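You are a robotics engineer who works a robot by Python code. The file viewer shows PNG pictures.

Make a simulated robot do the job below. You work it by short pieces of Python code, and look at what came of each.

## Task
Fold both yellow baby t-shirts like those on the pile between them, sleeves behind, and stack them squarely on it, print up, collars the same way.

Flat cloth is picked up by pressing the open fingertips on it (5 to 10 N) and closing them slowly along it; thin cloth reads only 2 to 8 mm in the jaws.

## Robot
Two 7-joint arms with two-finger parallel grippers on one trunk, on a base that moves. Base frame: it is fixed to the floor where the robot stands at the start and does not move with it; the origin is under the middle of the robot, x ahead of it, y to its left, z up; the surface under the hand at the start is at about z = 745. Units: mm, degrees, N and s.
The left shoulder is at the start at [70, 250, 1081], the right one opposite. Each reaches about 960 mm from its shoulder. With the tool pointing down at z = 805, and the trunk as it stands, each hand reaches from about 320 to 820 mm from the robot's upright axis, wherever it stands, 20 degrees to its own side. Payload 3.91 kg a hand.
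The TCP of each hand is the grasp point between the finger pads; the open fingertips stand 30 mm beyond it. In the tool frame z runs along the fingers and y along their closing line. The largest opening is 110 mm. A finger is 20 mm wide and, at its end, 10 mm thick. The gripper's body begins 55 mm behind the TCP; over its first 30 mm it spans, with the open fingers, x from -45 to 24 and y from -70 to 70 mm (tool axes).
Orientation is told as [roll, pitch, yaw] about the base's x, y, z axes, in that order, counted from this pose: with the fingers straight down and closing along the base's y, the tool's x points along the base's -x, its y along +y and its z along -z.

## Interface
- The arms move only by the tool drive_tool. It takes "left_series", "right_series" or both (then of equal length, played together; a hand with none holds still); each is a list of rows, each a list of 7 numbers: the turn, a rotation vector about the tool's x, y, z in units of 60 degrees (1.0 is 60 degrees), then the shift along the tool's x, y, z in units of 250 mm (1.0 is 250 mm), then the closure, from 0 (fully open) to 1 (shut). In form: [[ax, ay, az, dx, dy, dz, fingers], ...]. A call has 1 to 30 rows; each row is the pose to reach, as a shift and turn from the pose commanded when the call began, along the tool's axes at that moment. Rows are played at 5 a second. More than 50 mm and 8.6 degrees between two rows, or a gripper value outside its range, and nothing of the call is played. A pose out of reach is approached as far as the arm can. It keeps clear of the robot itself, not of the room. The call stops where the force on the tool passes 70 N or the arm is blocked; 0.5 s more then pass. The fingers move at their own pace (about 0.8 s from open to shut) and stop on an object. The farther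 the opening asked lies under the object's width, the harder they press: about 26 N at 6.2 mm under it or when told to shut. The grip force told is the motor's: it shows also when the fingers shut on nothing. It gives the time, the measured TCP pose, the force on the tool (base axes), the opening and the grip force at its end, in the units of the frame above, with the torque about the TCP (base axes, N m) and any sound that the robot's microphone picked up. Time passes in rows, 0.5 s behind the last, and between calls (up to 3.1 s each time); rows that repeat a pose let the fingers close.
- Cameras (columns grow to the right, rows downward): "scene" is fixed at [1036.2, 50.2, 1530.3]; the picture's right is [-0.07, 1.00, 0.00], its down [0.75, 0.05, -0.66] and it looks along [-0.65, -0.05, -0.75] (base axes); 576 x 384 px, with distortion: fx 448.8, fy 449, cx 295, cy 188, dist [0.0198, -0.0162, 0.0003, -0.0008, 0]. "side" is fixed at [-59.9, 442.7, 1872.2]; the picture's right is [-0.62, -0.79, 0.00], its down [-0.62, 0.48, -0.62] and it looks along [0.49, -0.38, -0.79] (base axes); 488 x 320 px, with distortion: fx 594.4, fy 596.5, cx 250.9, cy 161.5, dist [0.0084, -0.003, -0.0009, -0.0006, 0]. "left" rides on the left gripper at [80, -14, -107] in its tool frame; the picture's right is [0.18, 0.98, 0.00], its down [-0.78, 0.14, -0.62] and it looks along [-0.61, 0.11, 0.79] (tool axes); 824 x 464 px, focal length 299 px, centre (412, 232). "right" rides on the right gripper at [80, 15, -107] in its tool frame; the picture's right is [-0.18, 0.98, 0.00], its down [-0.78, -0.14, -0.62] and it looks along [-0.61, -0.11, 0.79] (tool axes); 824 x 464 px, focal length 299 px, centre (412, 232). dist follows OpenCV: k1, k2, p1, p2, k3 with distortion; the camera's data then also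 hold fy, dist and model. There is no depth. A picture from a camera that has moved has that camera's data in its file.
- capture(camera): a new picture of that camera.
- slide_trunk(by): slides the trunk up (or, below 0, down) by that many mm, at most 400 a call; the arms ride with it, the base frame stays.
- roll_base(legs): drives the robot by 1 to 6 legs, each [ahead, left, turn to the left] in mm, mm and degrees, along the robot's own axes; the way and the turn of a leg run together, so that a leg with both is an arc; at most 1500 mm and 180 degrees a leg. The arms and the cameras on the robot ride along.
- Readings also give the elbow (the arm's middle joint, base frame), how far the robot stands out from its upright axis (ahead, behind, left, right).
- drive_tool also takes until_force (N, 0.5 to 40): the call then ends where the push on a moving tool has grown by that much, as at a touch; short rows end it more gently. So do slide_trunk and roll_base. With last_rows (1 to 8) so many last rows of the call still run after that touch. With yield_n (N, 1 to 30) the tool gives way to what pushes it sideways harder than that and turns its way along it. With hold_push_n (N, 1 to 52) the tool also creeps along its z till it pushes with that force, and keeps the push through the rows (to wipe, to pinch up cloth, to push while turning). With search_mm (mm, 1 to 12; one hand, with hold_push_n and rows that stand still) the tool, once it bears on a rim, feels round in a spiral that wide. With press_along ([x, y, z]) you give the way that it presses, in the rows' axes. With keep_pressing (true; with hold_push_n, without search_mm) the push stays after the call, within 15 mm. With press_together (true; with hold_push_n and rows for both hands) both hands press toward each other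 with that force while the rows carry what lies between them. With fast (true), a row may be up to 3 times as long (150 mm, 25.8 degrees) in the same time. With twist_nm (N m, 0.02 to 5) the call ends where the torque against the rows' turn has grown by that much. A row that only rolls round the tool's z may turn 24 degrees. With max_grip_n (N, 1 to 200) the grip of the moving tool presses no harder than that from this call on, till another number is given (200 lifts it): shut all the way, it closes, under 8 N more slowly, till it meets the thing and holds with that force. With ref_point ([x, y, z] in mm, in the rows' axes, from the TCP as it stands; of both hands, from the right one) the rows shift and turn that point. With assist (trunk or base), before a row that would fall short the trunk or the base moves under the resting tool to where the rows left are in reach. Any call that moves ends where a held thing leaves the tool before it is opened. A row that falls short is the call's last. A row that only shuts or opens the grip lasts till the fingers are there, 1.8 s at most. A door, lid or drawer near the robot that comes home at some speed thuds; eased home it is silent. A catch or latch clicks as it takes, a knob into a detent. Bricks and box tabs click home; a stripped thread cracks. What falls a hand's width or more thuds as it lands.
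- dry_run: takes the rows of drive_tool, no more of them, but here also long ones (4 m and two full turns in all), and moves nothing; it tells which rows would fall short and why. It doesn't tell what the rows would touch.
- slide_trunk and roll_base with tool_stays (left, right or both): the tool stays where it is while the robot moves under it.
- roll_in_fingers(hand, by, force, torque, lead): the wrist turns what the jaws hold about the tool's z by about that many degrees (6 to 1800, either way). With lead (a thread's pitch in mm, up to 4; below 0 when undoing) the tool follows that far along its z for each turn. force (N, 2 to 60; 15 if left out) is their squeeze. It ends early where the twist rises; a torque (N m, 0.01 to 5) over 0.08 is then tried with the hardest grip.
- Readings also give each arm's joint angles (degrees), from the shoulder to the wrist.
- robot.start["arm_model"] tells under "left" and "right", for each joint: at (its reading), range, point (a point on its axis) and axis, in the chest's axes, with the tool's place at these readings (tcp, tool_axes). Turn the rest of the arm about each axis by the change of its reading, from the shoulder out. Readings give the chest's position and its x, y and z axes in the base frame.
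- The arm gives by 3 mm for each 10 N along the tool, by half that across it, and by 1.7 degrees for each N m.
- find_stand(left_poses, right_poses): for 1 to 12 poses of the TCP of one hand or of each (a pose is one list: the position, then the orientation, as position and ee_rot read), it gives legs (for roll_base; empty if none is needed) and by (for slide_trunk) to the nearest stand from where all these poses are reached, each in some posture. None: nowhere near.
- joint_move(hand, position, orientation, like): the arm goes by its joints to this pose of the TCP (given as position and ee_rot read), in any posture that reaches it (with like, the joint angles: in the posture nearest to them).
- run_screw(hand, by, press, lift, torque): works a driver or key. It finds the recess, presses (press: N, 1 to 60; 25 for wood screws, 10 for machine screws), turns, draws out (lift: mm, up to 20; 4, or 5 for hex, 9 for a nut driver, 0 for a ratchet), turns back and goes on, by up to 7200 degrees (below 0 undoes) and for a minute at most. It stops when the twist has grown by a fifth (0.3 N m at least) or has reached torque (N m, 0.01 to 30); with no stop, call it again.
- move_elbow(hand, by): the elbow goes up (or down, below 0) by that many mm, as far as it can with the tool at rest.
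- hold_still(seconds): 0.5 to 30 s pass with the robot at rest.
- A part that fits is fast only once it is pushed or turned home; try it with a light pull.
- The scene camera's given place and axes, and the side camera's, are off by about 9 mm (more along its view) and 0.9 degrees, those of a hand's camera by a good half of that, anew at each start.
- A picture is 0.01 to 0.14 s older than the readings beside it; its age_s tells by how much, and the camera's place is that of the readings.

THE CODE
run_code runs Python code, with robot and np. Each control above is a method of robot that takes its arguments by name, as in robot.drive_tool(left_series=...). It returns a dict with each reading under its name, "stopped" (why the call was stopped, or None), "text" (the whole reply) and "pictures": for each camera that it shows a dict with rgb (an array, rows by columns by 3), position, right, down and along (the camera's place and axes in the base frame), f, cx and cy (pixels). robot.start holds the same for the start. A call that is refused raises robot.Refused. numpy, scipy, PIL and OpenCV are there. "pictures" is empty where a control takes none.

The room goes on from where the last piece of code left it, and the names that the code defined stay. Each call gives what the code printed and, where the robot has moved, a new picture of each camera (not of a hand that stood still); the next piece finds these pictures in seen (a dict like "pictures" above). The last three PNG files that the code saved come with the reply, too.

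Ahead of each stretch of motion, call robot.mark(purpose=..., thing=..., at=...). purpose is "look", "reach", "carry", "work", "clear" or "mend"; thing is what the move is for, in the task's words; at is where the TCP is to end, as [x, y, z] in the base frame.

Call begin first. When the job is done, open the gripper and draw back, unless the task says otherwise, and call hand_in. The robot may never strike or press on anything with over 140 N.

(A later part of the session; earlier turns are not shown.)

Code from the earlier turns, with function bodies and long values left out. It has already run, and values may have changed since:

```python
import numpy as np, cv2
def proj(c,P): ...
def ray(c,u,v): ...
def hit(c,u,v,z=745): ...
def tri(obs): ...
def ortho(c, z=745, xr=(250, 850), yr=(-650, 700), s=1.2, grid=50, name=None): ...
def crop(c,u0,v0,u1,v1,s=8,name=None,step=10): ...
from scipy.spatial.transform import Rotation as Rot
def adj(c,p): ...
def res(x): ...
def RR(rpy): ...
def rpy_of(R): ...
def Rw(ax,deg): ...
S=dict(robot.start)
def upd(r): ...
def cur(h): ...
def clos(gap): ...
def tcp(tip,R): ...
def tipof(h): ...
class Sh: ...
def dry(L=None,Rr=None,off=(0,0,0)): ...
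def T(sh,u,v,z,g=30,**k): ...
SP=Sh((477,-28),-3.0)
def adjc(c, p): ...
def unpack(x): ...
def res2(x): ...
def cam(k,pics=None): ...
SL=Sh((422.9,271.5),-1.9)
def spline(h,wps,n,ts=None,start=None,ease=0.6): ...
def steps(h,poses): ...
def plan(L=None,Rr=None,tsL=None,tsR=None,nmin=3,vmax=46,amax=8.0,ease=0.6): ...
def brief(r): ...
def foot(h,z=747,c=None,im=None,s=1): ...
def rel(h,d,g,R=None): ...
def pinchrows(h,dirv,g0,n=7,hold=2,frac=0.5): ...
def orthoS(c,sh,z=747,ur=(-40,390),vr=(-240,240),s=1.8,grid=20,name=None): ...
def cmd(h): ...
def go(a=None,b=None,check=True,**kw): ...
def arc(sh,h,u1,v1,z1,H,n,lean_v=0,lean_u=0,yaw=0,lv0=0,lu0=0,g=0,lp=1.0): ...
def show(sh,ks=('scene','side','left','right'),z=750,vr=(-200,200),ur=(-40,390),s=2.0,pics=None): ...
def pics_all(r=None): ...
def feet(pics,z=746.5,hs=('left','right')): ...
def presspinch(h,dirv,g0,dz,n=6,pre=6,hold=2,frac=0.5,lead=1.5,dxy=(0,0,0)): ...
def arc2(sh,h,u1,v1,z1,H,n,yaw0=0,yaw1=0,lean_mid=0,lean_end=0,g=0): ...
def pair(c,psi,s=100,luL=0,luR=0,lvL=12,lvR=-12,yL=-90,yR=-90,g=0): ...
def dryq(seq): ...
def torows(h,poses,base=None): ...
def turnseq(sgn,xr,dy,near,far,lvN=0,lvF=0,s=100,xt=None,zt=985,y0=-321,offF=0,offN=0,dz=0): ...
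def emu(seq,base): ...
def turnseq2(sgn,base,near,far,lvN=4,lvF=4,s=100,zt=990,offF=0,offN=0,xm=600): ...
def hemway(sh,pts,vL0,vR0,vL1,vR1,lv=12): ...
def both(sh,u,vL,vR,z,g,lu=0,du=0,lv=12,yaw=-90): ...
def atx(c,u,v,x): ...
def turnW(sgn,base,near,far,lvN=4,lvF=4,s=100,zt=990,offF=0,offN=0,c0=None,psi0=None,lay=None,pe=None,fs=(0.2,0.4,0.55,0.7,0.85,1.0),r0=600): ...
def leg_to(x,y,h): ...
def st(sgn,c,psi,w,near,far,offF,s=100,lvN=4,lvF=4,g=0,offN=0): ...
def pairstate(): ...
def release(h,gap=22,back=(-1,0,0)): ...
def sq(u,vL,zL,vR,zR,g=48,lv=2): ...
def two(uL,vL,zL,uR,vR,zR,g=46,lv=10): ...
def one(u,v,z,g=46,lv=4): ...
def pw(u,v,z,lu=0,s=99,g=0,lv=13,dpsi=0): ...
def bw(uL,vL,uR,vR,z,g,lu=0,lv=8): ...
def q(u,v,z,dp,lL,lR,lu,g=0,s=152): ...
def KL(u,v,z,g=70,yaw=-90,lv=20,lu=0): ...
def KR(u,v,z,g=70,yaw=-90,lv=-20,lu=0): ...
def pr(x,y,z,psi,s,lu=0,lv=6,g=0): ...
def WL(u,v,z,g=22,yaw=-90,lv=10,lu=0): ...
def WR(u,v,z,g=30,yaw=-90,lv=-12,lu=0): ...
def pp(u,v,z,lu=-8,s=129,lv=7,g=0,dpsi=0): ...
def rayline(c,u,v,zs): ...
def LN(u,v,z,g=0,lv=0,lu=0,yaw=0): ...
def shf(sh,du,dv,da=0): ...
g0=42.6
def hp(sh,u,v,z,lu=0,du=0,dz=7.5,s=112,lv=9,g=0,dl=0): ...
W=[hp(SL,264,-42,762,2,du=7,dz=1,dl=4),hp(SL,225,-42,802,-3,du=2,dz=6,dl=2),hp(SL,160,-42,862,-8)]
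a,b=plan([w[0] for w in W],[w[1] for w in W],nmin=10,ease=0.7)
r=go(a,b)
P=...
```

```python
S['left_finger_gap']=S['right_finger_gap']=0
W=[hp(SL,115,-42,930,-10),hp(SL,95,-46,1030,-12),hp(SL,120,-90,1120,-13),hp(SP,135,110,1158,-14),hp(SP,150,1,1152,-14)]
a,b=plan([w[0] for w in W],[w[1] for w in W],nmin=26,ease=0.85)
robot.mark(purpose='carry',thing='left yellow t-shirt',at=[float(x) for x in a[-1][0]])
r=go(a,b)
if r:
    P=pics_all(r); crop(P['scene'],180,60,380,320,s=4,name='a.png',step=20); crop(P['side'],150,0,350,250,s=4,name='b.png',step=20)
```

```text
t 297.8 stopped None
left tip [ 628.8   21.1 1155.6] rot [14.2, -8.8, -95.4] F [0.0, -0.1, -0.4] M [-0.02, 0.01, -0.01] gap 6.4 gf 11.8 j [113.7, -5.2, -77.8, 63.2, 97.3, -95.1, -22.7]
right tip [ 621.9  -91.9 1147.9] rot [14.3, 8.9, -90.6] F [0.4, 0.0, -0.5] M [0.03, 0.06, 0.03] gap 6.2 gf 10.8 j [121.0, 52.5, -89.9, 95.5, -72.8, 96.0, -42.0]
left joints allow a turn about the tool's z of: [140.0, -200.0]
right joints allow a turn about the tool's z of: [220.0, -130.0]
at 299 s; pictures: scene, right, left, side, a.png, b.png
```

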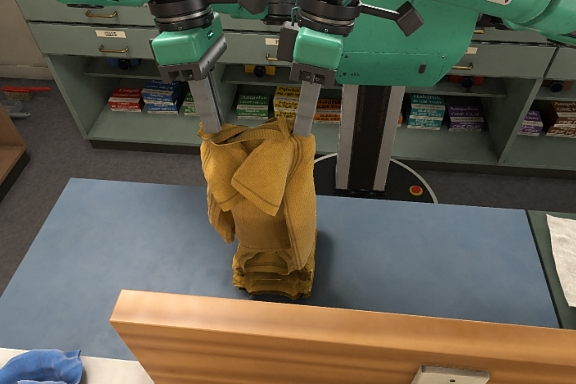

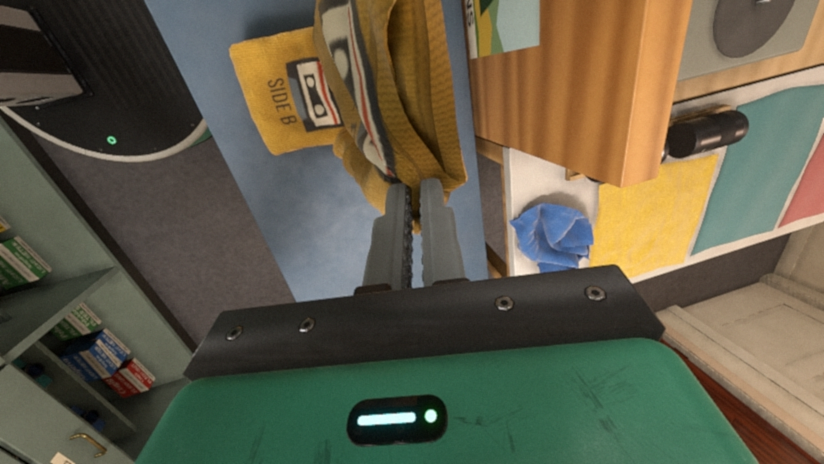

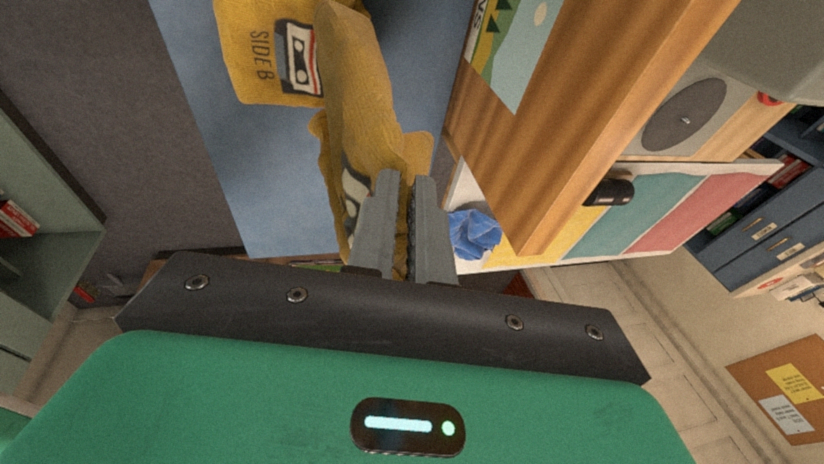

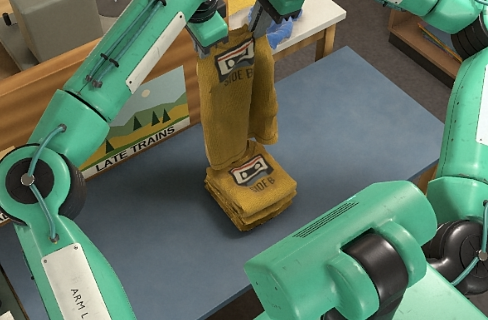

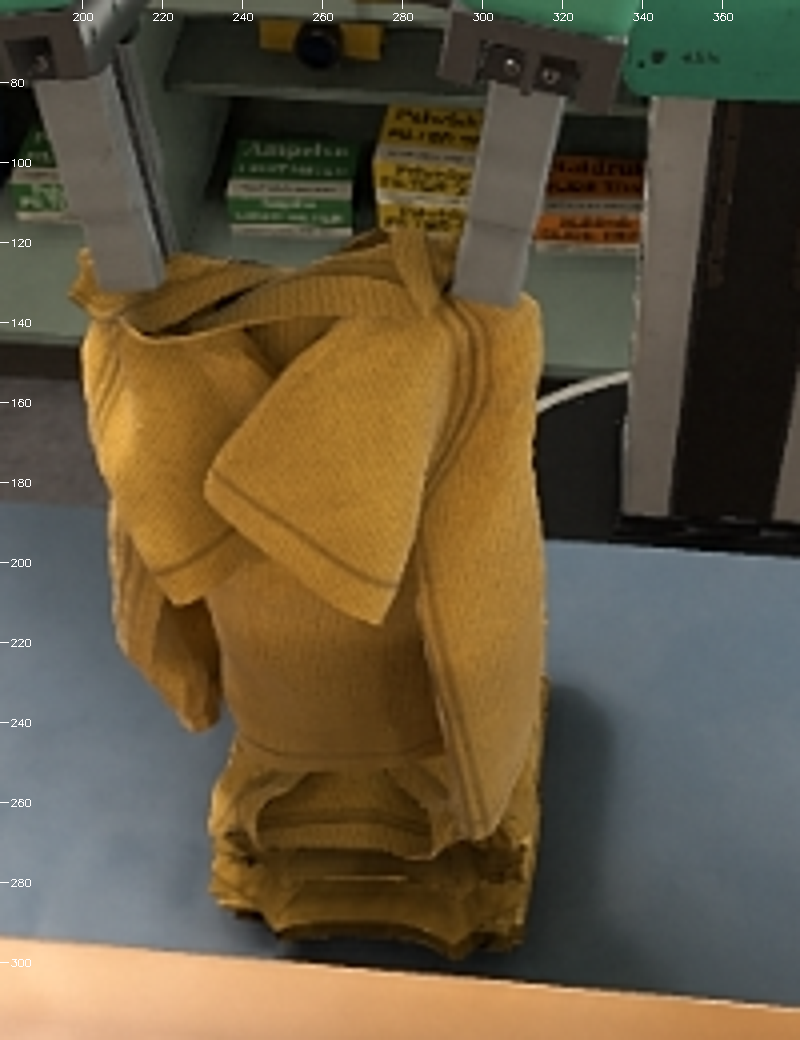

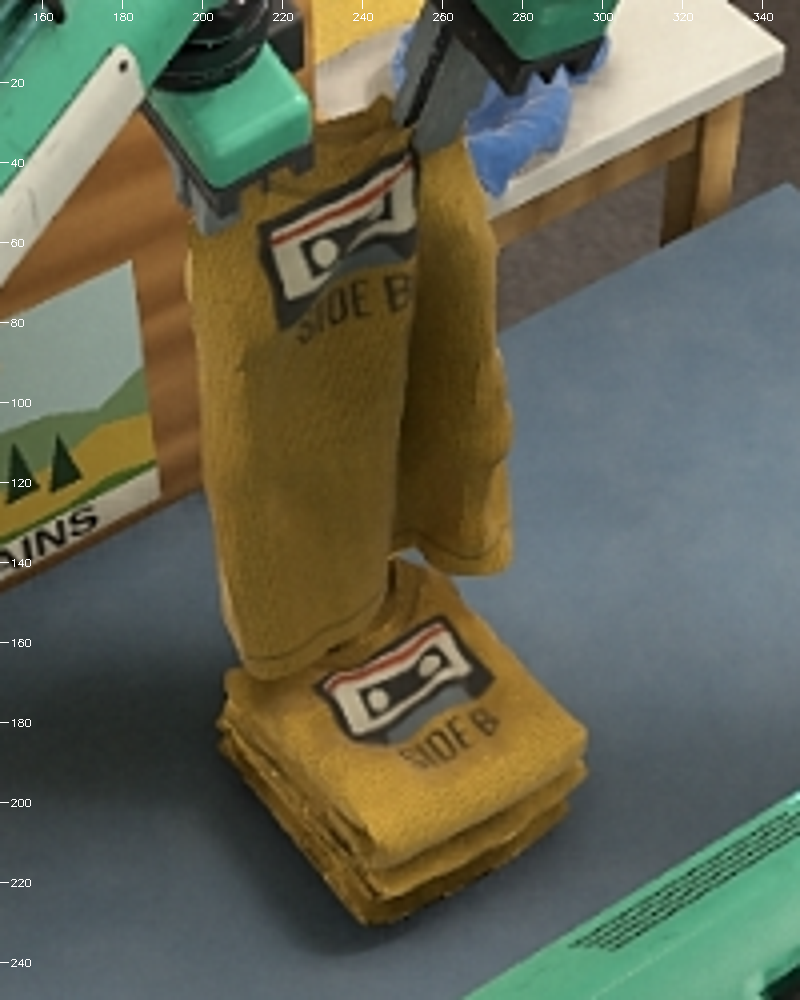

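```python
S['left_finger_gap']=S['right_finger_gap']=0
a,b=plan([T(SP,150,58,1155.7,g=0,yaw=-90,lean_v=11,lean_u=-14)],[T(SP,150,-56,1150,g=0,yaw=-52,lean_v=-4,lean_u=-14)],nmin=7)
robot.mark(purpose='mend',thing='left yellow t-shirt',at=[float(x) for x in b[-1][0]])
r=go(a,b)
if r:
    P=pics_all(r); crop(P['scene'],180,60,380,320,s=4,name='a.png',step=20); crop(P['side'],150,0,350,250,s=4,name='b.png',step=20)
```

```text
t 300.5 stopped None
left tip [ 629.7   23.  1155.7] rot [14.2, -10.7, -95.4] F [0.1, -0.6, -0.6] M [0.02, 0.02, 0.01] gap 6.4 gf 12.1 j [113.0, -4.0, -77.1, 64.4, 97.4, -93.9, -22.2]
right tip [ 624.5  -91.3 1149.7] rot [13.7, -5.5, -55.4] F [0.3, 0.3, -0.6] M [0.03, 0.02, -0.02] gap 4.9 gf 25.8 j [120.4, 50.2, -88.8, 95.0, -76.3, 99.9, -78.1]
left joints allow a turn about the tool's z of: [140.0, -200.0]
right joints allow a turn about the tool's z of: [250.0, -90.0]
at 301 s; pictures: scene, right, side, a.png, b.png
```

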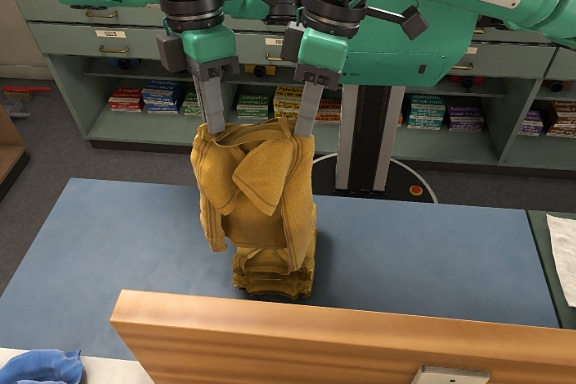

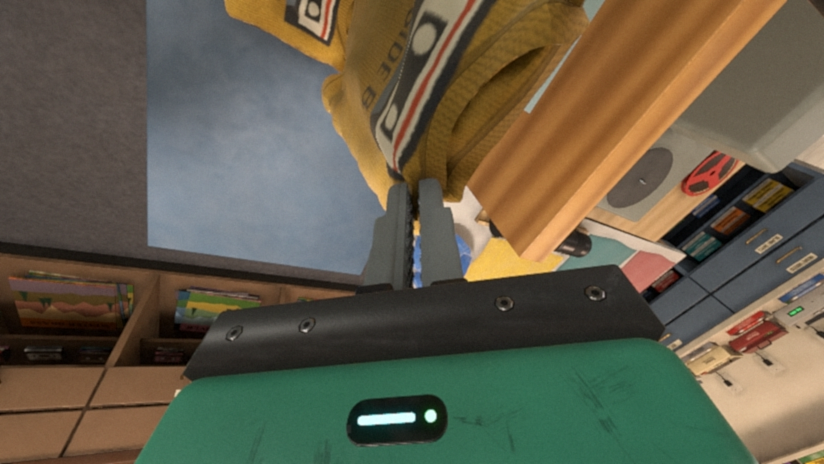

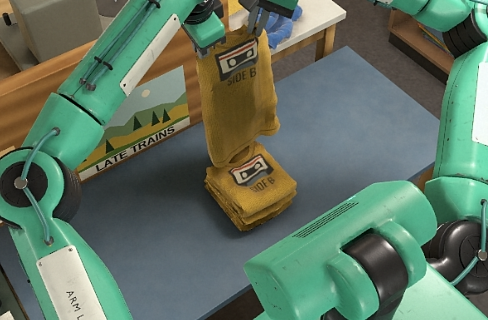

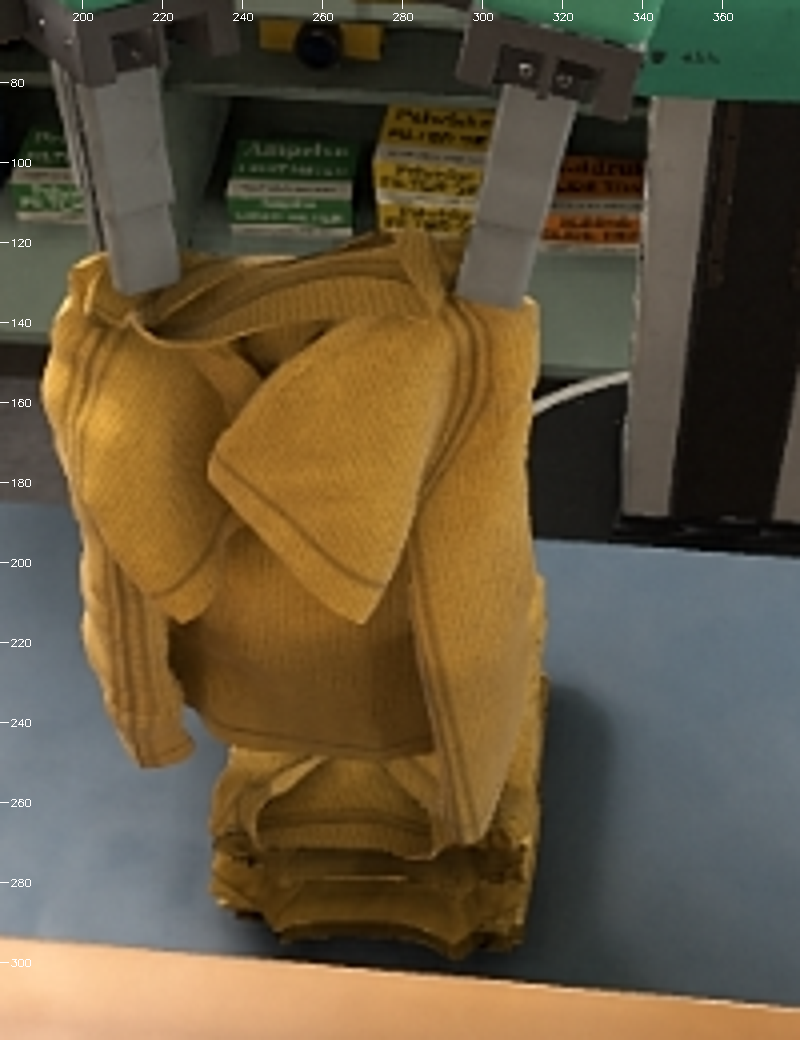

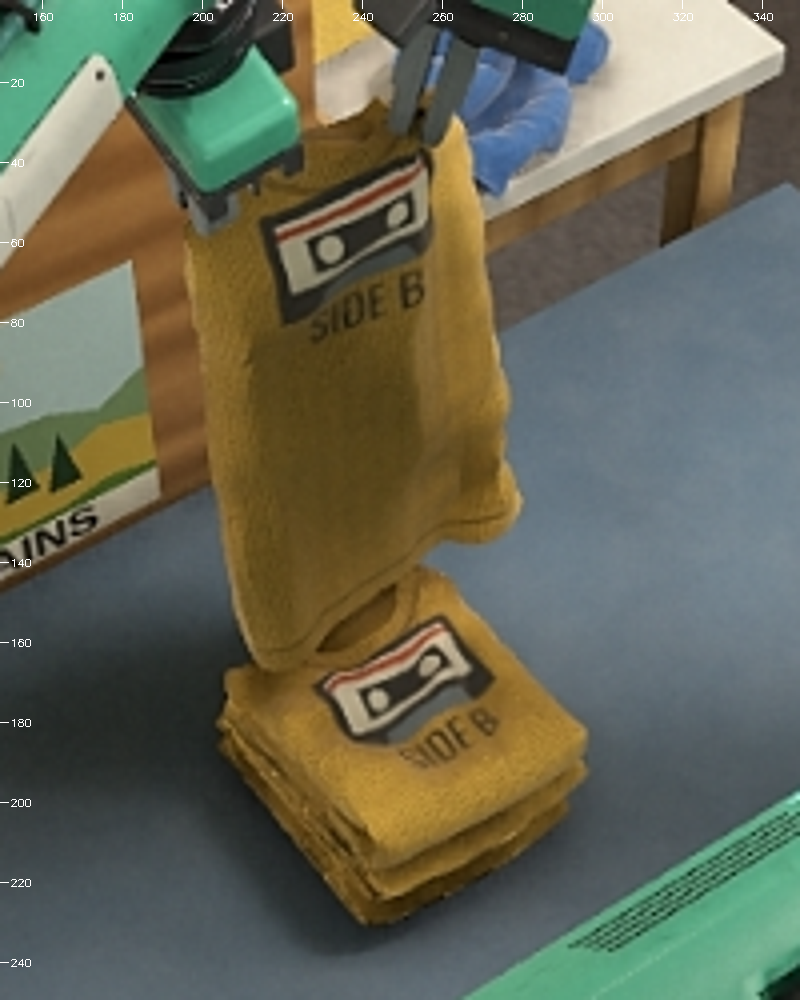

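```python
S['left_finger_gap']=S['right_finger_gap']=0
W=[hp(SP,175,110,1150,-14),hp(SL,290,-50,1110,-14),hp(SL,333,-35,1065,-14),hp(SL,328,-35,1044,-14)]
a,b=plan([w[0] for w in W],[w[1] for w in W],nmin=14,ease=0.8)
robot.mark(purpose='mend',thing='left yellow t-shirt',at=[float(x) for x in SL(40,-35,785)])
r=go(a,b)
if r:
    S['left_finger_gap']=S['right_finger_gap']=0
    W=[hp(SL,265,-35,988,-14),hp(SL,165,-35,890,-14),hp(SL,90,-35,812,-16,du=-3,dz=4),hp(SL,52,-35,775,-18,du=-6,dz=1),hp(SL,40,-35,758,-18,du=-7,dz=0)]
    a,b=plan([w[0] for w in W],[w[1] for w in W],nmin=16,ease=0.5)
    r=go(a,b)
    P=pics_all(r); show(SL,ks=('left','right','scene','side'),z=751,vr=(-190,110),ur=(-50,380),s=2.1,pics=P)
```

```text
t 303.9 stopped stopped in row 10 (left hand): the held thing left the tool; the commanded pose is now the measured one
left tip [ 690.4  227.7 1135.2] rot [14.0, -8.5, -94.9] F [0.0, -0.3, -0.5] M [0.02, 0.0, 0.01] gap 0.0 gf 20.8 j [108.4, 19.2, -77.1, 76.9, 96.2, -96.9, -33.5]
right tip [ 668.4   67.1 1138.4] rot [14.3, 8.5, -90.5] F [0.1, -0.1, -0.5] M [-0.01, 0.03, 0.04] gap 4.8 gf 26.0 j [118.3, 32.4, -90.6, 86.8, -74.3, 90.6, -31.9]
left joints allow a turn about the tool's z of: [130.0, -210.0]
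right joints allow a turn about the tool's z of: [210.0, -140.0]
stopped in row 10 (left hand): the held thing left the tool; the commanded pose is now the measured one
t 308.8 stopped None
left tip [460.3 290.5 756.8] rot [18.1, -8.7, -94.6] F [-0.2, 0.0, -0.3] M [-0.01, -0.03, 0.01] gap 0.0 gf 20.6 j [75.7, 41.6, -97.2, 134.0, 52.1, -77.4, 3.2]
right tip [463.6 178.7 757.5] rot [18.2, 8.5, -89.1] F [0.1, 0.6, 1.8] M [0.0, 0.0, 0.03] gap 4.9 gf 26.2 j [92.2, 23.2, -112.6, 127.7, -123.4, 69.8, 23.8]
left joints allow a turn about the tool's z of: [210.0, -210.0]
right joints allow a turn about the tool's z of: [200.0, -230.0]
at 309 s; pictures: scene, right, left, side, v0.png, v1.png
```

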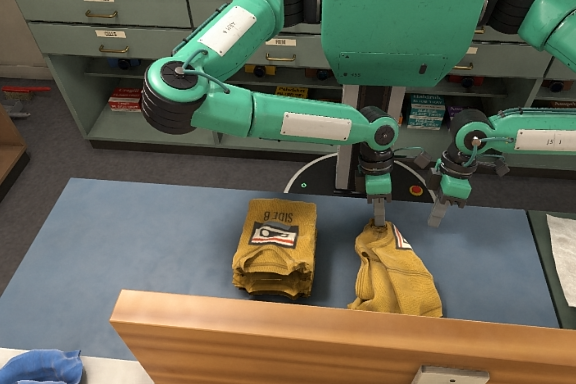

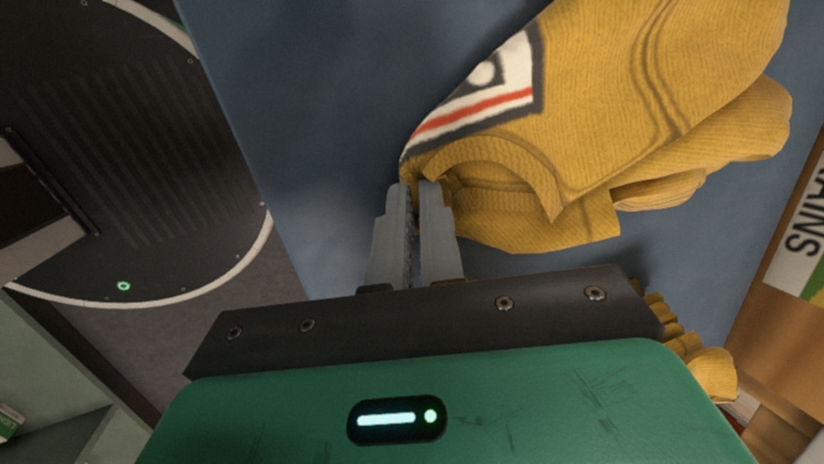

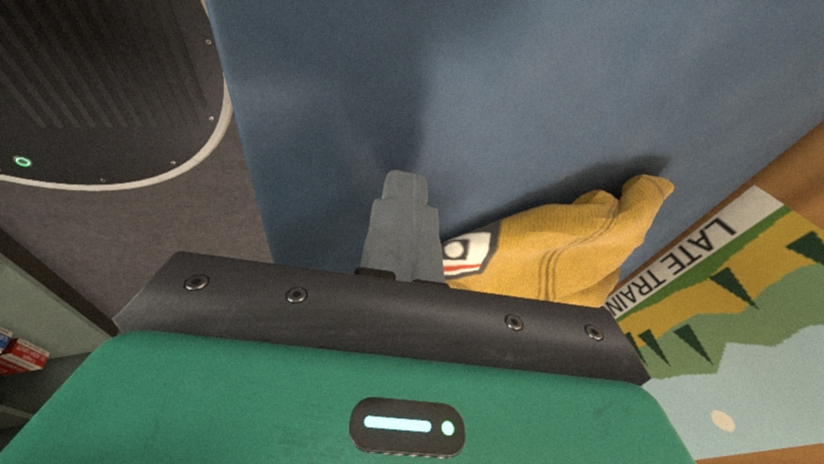

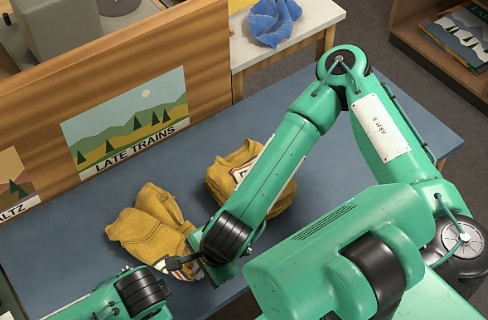

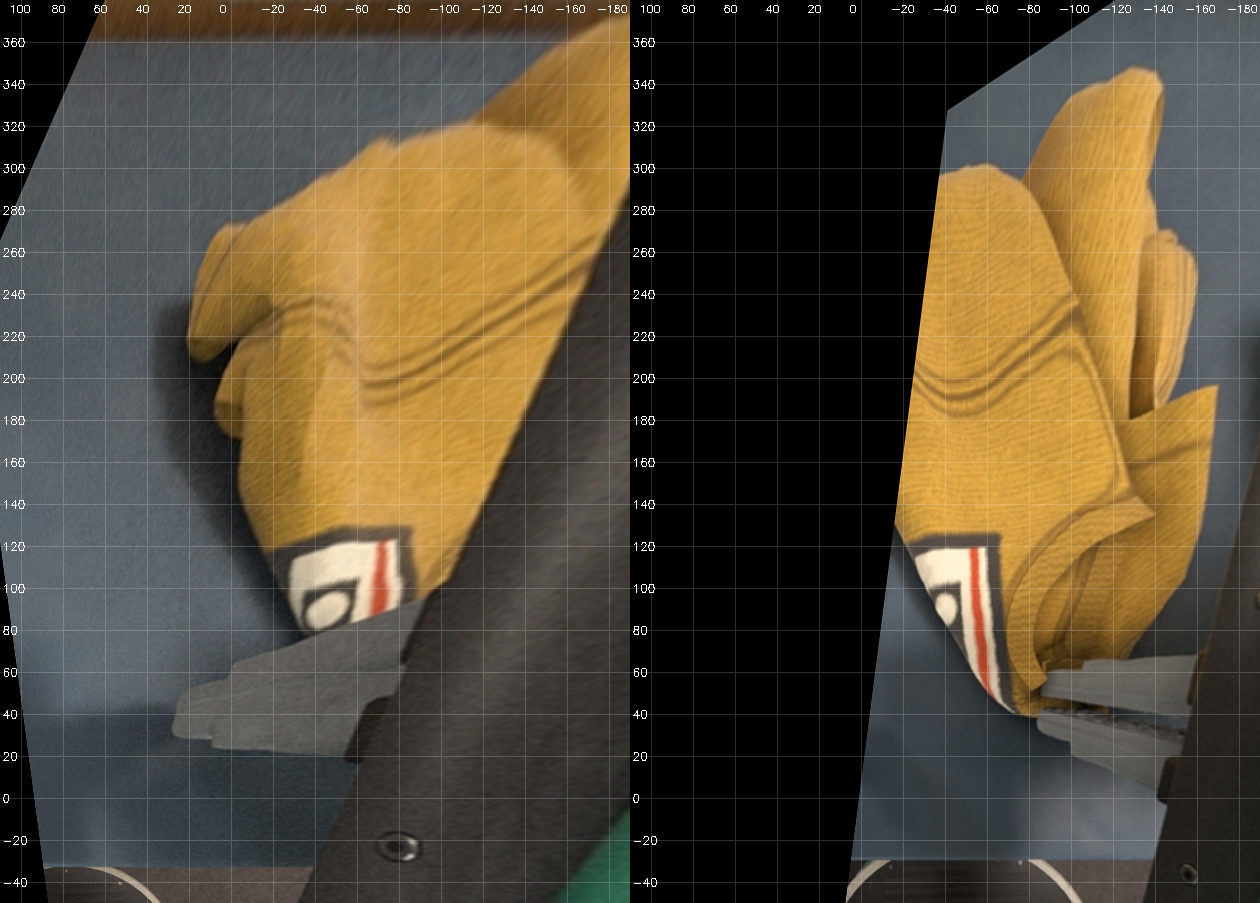

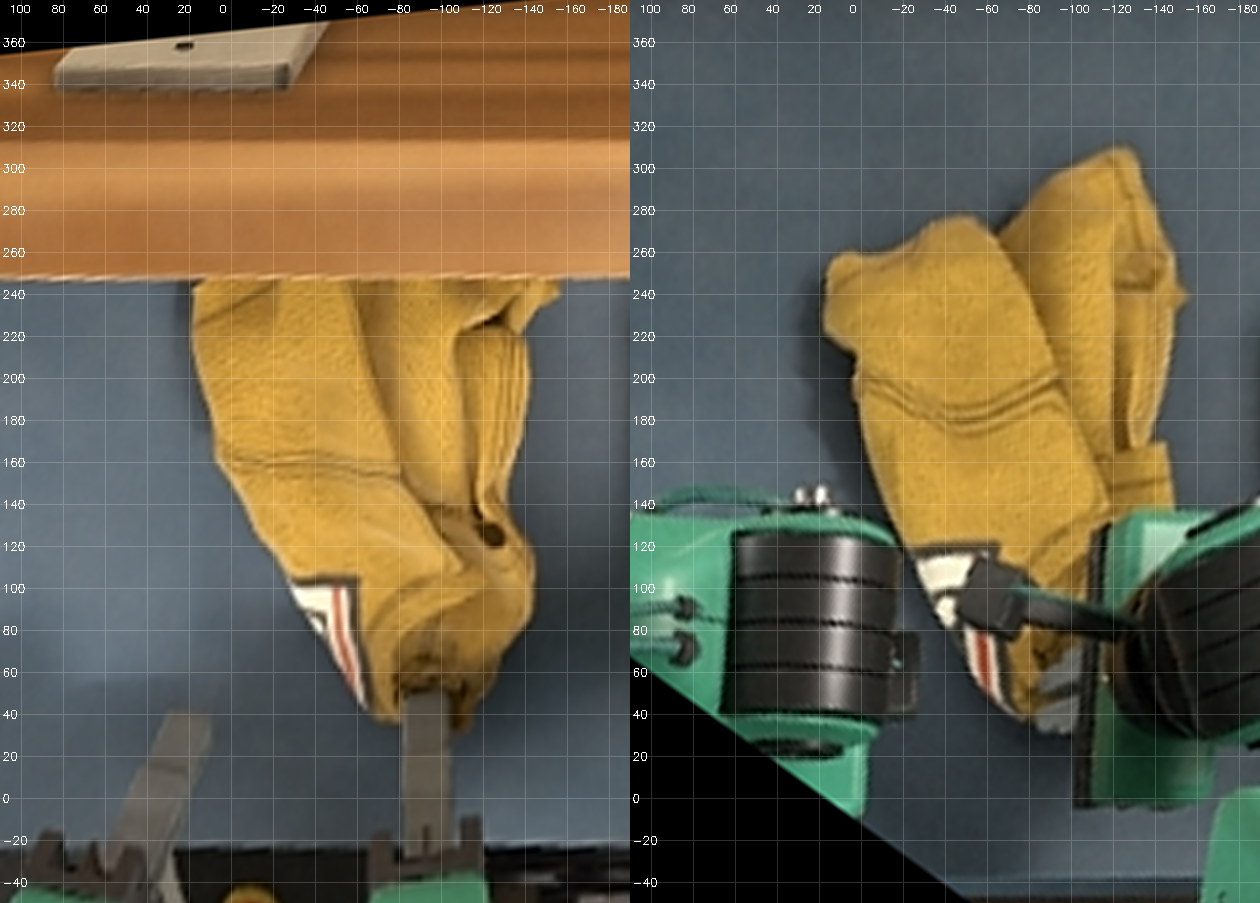

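```python
def plan2(W,nmin=3,ts=None,ease=0.6,vmax=46):
    # one common timing for both hands
    if ts is None:
        d=[]
        prev=[cur('left'),cur('right')]
        for w in W:
            d.append(max(max(np.linalg.norm(w[k][0]-prev[k][0])/45,Rot.from_matrix(prev[k][1].T@w[k][1]).magnitude()*57.3/8) for k in (0,1))+0.15); prev=w
        ts=list(np.cumsum(d)/sum(d)); ts[-1]=1
    a,b=plan([w[0] for w in W],[w[1] for w in W],tsL=ts,tsR=ts,nmin=nmin,ease=ease,vmax=vmax)
    sp=[np.linalg.norm(x[0]+30*x[1][:,2]-y[0]-30*y[1][:,2]) for x,y in zip(a,b)]
    print('rows',len(a),'spacing',round(min(sp)),round(max(sp)))
    return a,b
crop(P['right'],380,0,824,280,s=3,name='a.png',step=20); crop(P['side'],95,170,225,290,s=8,name='b.png',step=10); crop(P['scene'],335,205,455,325,s=8,name='c.png',step=10)
```

```text
at 309 s; pictures: a.png, b.png, c.png
```

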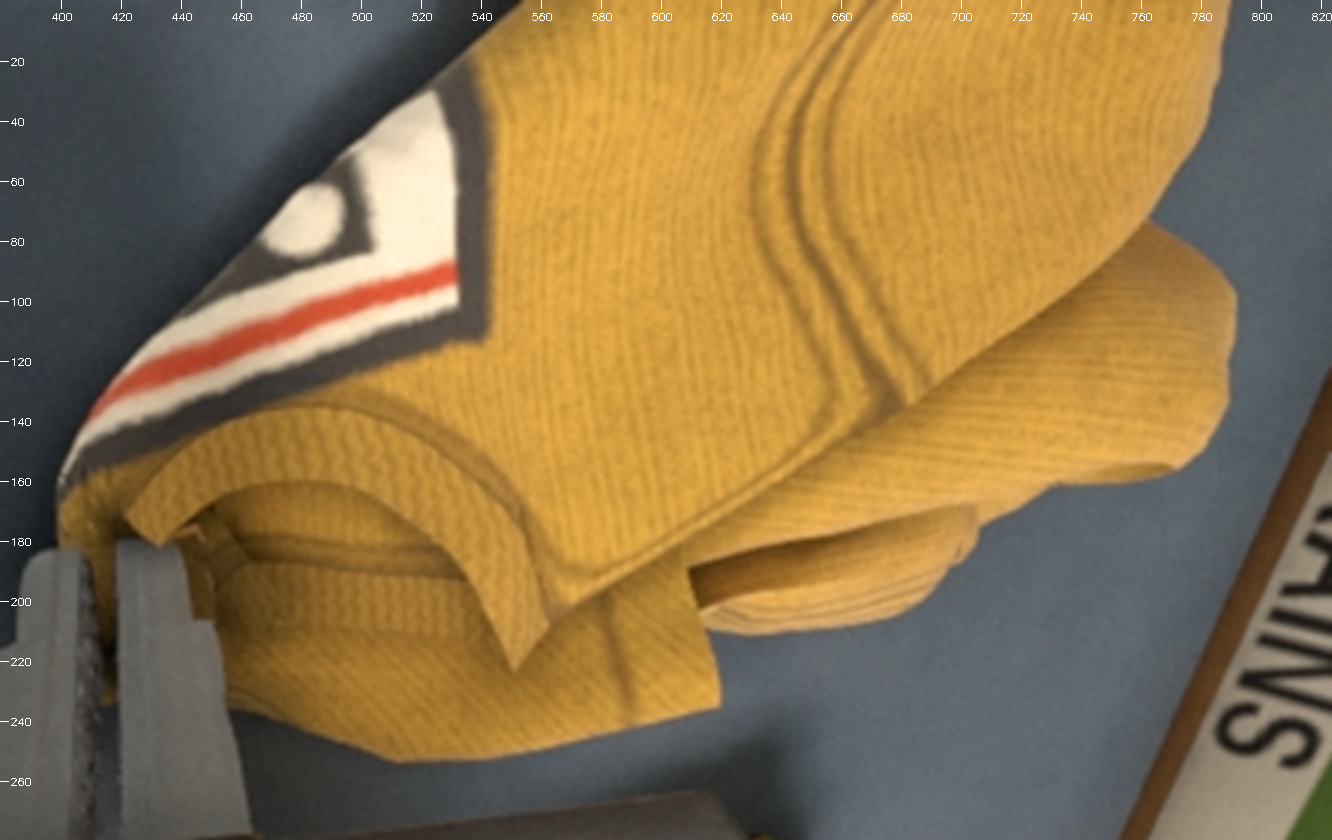

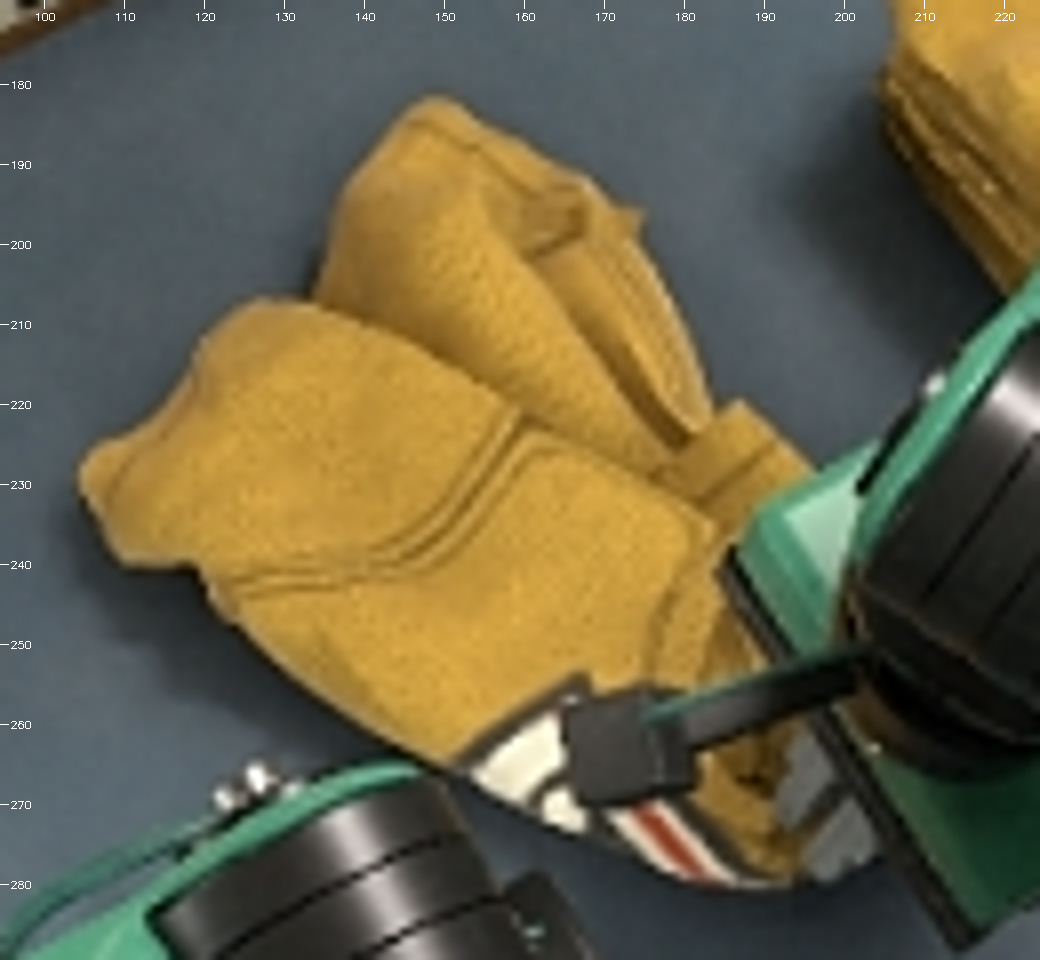

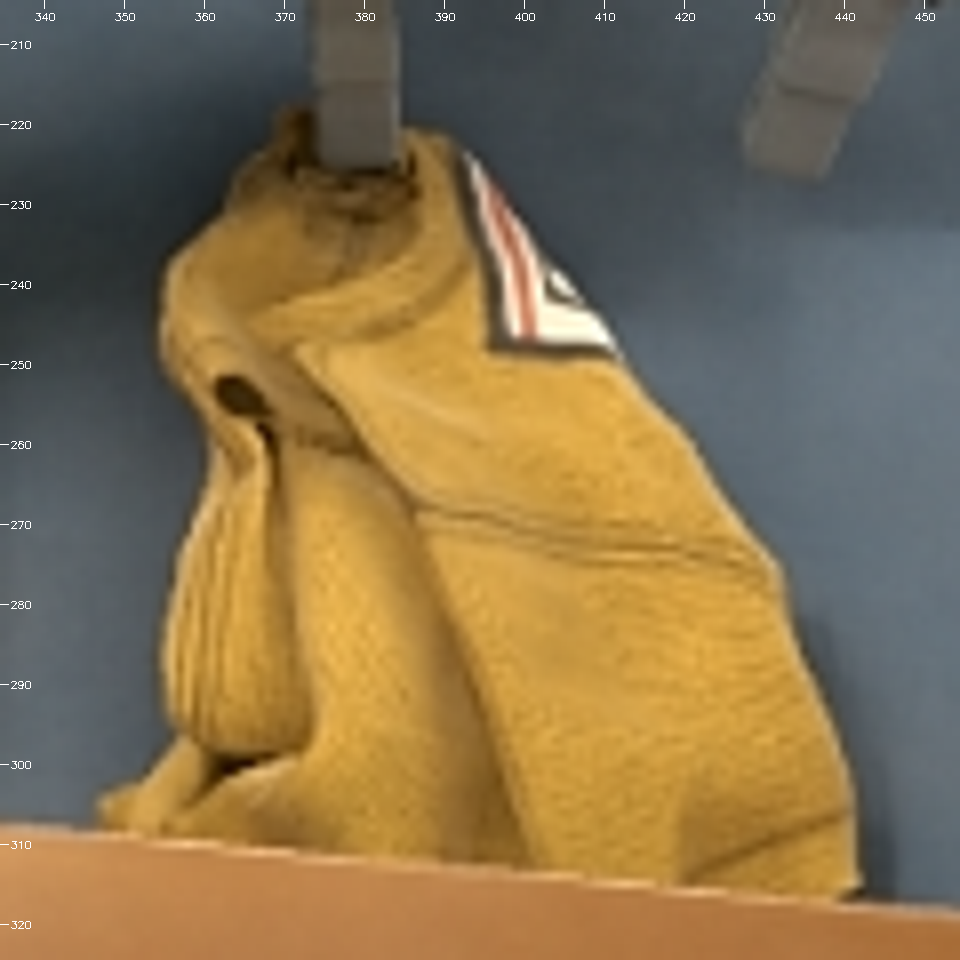

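```python
cs,cr,cl,cd=[cam(k,P) for k in ('scene','right','left','side')]
for nm,obs in (('seam',[(cr,677,137),(cd,159.5,221.5),(cs,387,268.3)]),('print corner',[(cr,542,114),(cd,168,254),(cs,395.5,248.5)]),('collar base',[(cr,565,203),(cd,183,235),(cs,371,248)]),('collar tip',[(cr,551,223),(cs,364,246)]),('cuff -v',[(cr,619,236),(cd,186.5,219.5)])):
    p,e=tri(obs); print(nm,np.round(SL.inv(p),1),np.round(e,1))
print(SL.inv(tipof('right')))
```

```text
seam [177.  -85.3 788.9] [0.9 1.  0.1]
print corner [114.2 -63.5 764.5] [1.4 1.5 0.4]
collar base [ 125.7 -112.4  775. ] [1.2 2.2 1.3]
collar tip [ 119.2 -126.5  770.6] [0.6 0.6]
cuff -v [ 145.3 -132.4  793. ] [0.1 0.1]
[ 43.75850419 -91.44034852 757.51387714]
at 309 s; pictures: none, as the robot has not moved
```

```python
a,_=plan([T(SL,80,10,830,g=20,yaw=-115,lean_v=6,lean_u=-8),T(SL,155,-58,825,g=24,yaw=-160),T(SL,162,-66,795,g=24,yaw=-165)],None,nmin=8,ease=0.4)
a+=[T(SL,162,-66,z,g=24,yaw=-165) for z in (780,768,762)]
robot.mark(purpose='mend',thing='left yellow t-shirt',at=[float(x) for x in a[-1][0]])
r=go(a,None)
if r:
    P=pics_all(r); print(S['left_contact_force'])
```

```text
t 312.2 stopped None
left tip [583.4 199.7 762.5] rot [0.1, 0.0, -166.7] F [0.0, 0.1, -0.1] M [-0.03, 0.01, 0.0] gap 23.7 gf 0.1 j [84.9, 18.3, -97.6, 94.9, 84.0, -81.2, -89.5]
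right tip [463.5 178.3 757.5] rot [18.2, 8.6, -89.1] F [0.2, 0.5, 1.7] M [0.01, 0.0, 0.03] gap 4.9 gf 25.4 j [92.1, 23.2, -112.6, 127.8, -123.5, 69.9, 23.9]
left joints allow a turn about the tool's z of: [80.0, -260.0]
[0.0, 0.1, -0.1]
at 313 s; pictures: scene, left, side
```

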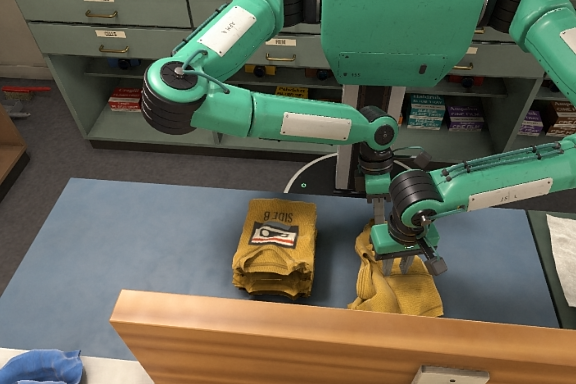

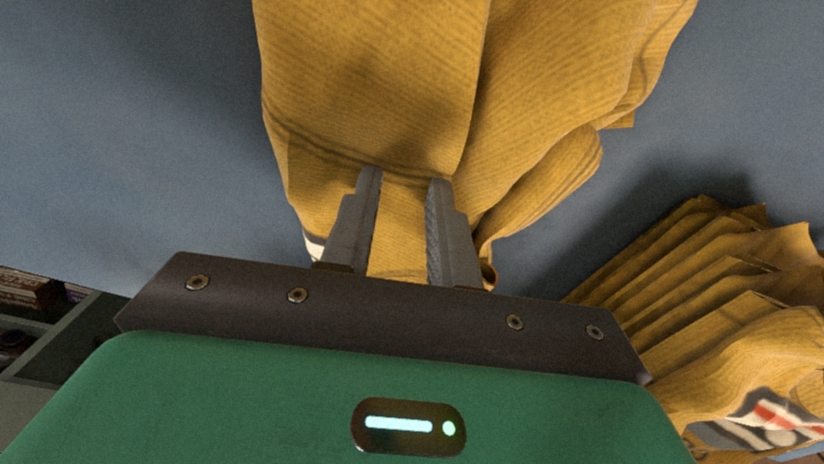

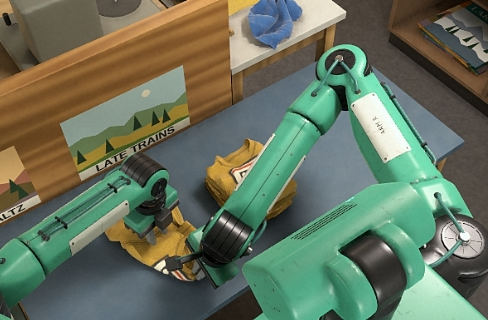

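```python
a=presspinch('left',SL.u,23.7,762.5-753,n=6,pre=5,frac=0,lead=0)
r=go(a,None,check=False,hold_push_n=5)
P=pics_all(r); print(pairstate())
```

```text
t 325.2 stopped None
left tip [582.9 199.  748.9] rot [0.2, 0.2, -166.7] F [0.4, -1.2, 4.9] M [-0.03, 0.01, -0.01] gap 2.3 gf 11.7 j [83.7, 18.1, -98.1, 94.5, 82.8, -80.2, -89.5]
right tip [463.4 178.2 757.6] rot [18.2, 8.6, -89.1] F [0.4, 0.5, 1.7] M [0.02, 0.01, 0.04] gap 4.9 gf 26.0 j [92.1, 23.2, -112.6, 127.8, -123.5, 69.8, 23.9]
left joints allow a turn about the tool's z of: [80.0, -280.0]
(array([523.16397686, 188.61523209, 753.26081885]), np.float64(-80.12158211916096), np.float64(121.63581105301031))
at 327 s; pictures: scene, left, side
```

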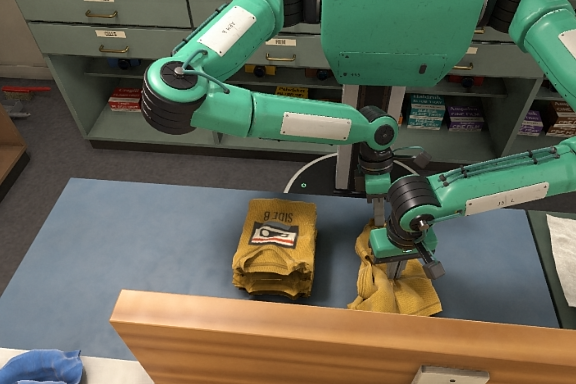

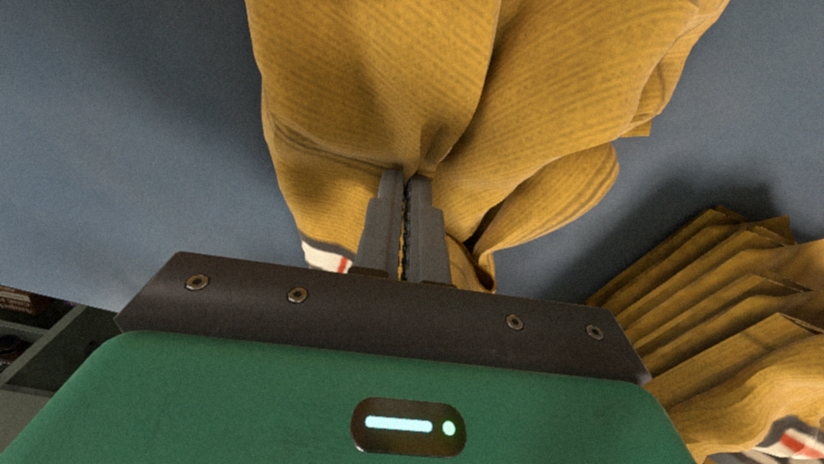

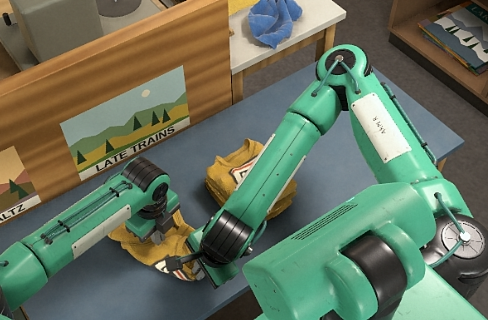

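```python
S['left_finger_gap']=S['right_finger_gap']=0
def gp(u,v,z,psi,s,yL,lvL,luL,yR,lvR,luR,dz=0,g=0,sh=None):
    sh=sh or SL; d=np.array([-np.sin(np.radians(psi)),np.cos(np.radians(psi))])*s/2
    return T(sh,u+d[0],v+d[1],z+dz/2,g=g,yaw=yL,lean_v=lvL,lean_u=luL),T(sh,u-d[0],v-d[1],z-dz/2,g=g,yaw=yR,lean_v=lvR,lean_u=luR)
W=[gp(104,-78,795,-74,123,-162,0,2,-90,-9,-18),gp(125,-55,900,-45,132,-132,6,0,-90,-8,-16),gp(150,-15,1010,-16,140,-104,9,-8,-88,-7,-14),gp(170,20,1110,0,144,-90,10,-12,-85,-6,-12)]
a,b=plan2(W,nmin=18,ease=0.7)
robot.mark(purpose='mend',thing='left yellow t-shirt',at=[float(x) for x in a[-1][0]])
r=go(a,b)
if r:
    P=pics_all(r); crop(P['scene'],330,60,576,340,s=4,name='a.png',step=20); crop(P['side'],0,0,260,320,s=3,name='b.png',step=20)
```

```text
rows 18 spacing 122 144
t 331.9 stopped None
left tip [ 597.7  358.6 1109.6] rot [12.1, -9.7, -94.4] F [0.6, -0.3, -0.5] M [0.0, 0.07, -0.02] gap 2.2 gf 11.7 j [109.9, 42.4, -78.9, 101.8, 104.5, -95.7, -30.3]
right tip [ 591.3  215.7 1109.2] rot [12.5, 4.5, -85.9] F [0.2, 0.0, -0.6] M [0.01, 0.02, 0.02] gap 4.8 gf 25.9 j [118.0, 17.6, -88.9, 91.8, -73.5, 90.1, -17.8]
left joints allow a turn about the tool's z of: [140.0, -210.0]
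right joints allow a turn about the tool's z of: [220.0, -150.0]
at 333 s; pictures: scene, right, left, side, a.png, b.png
```

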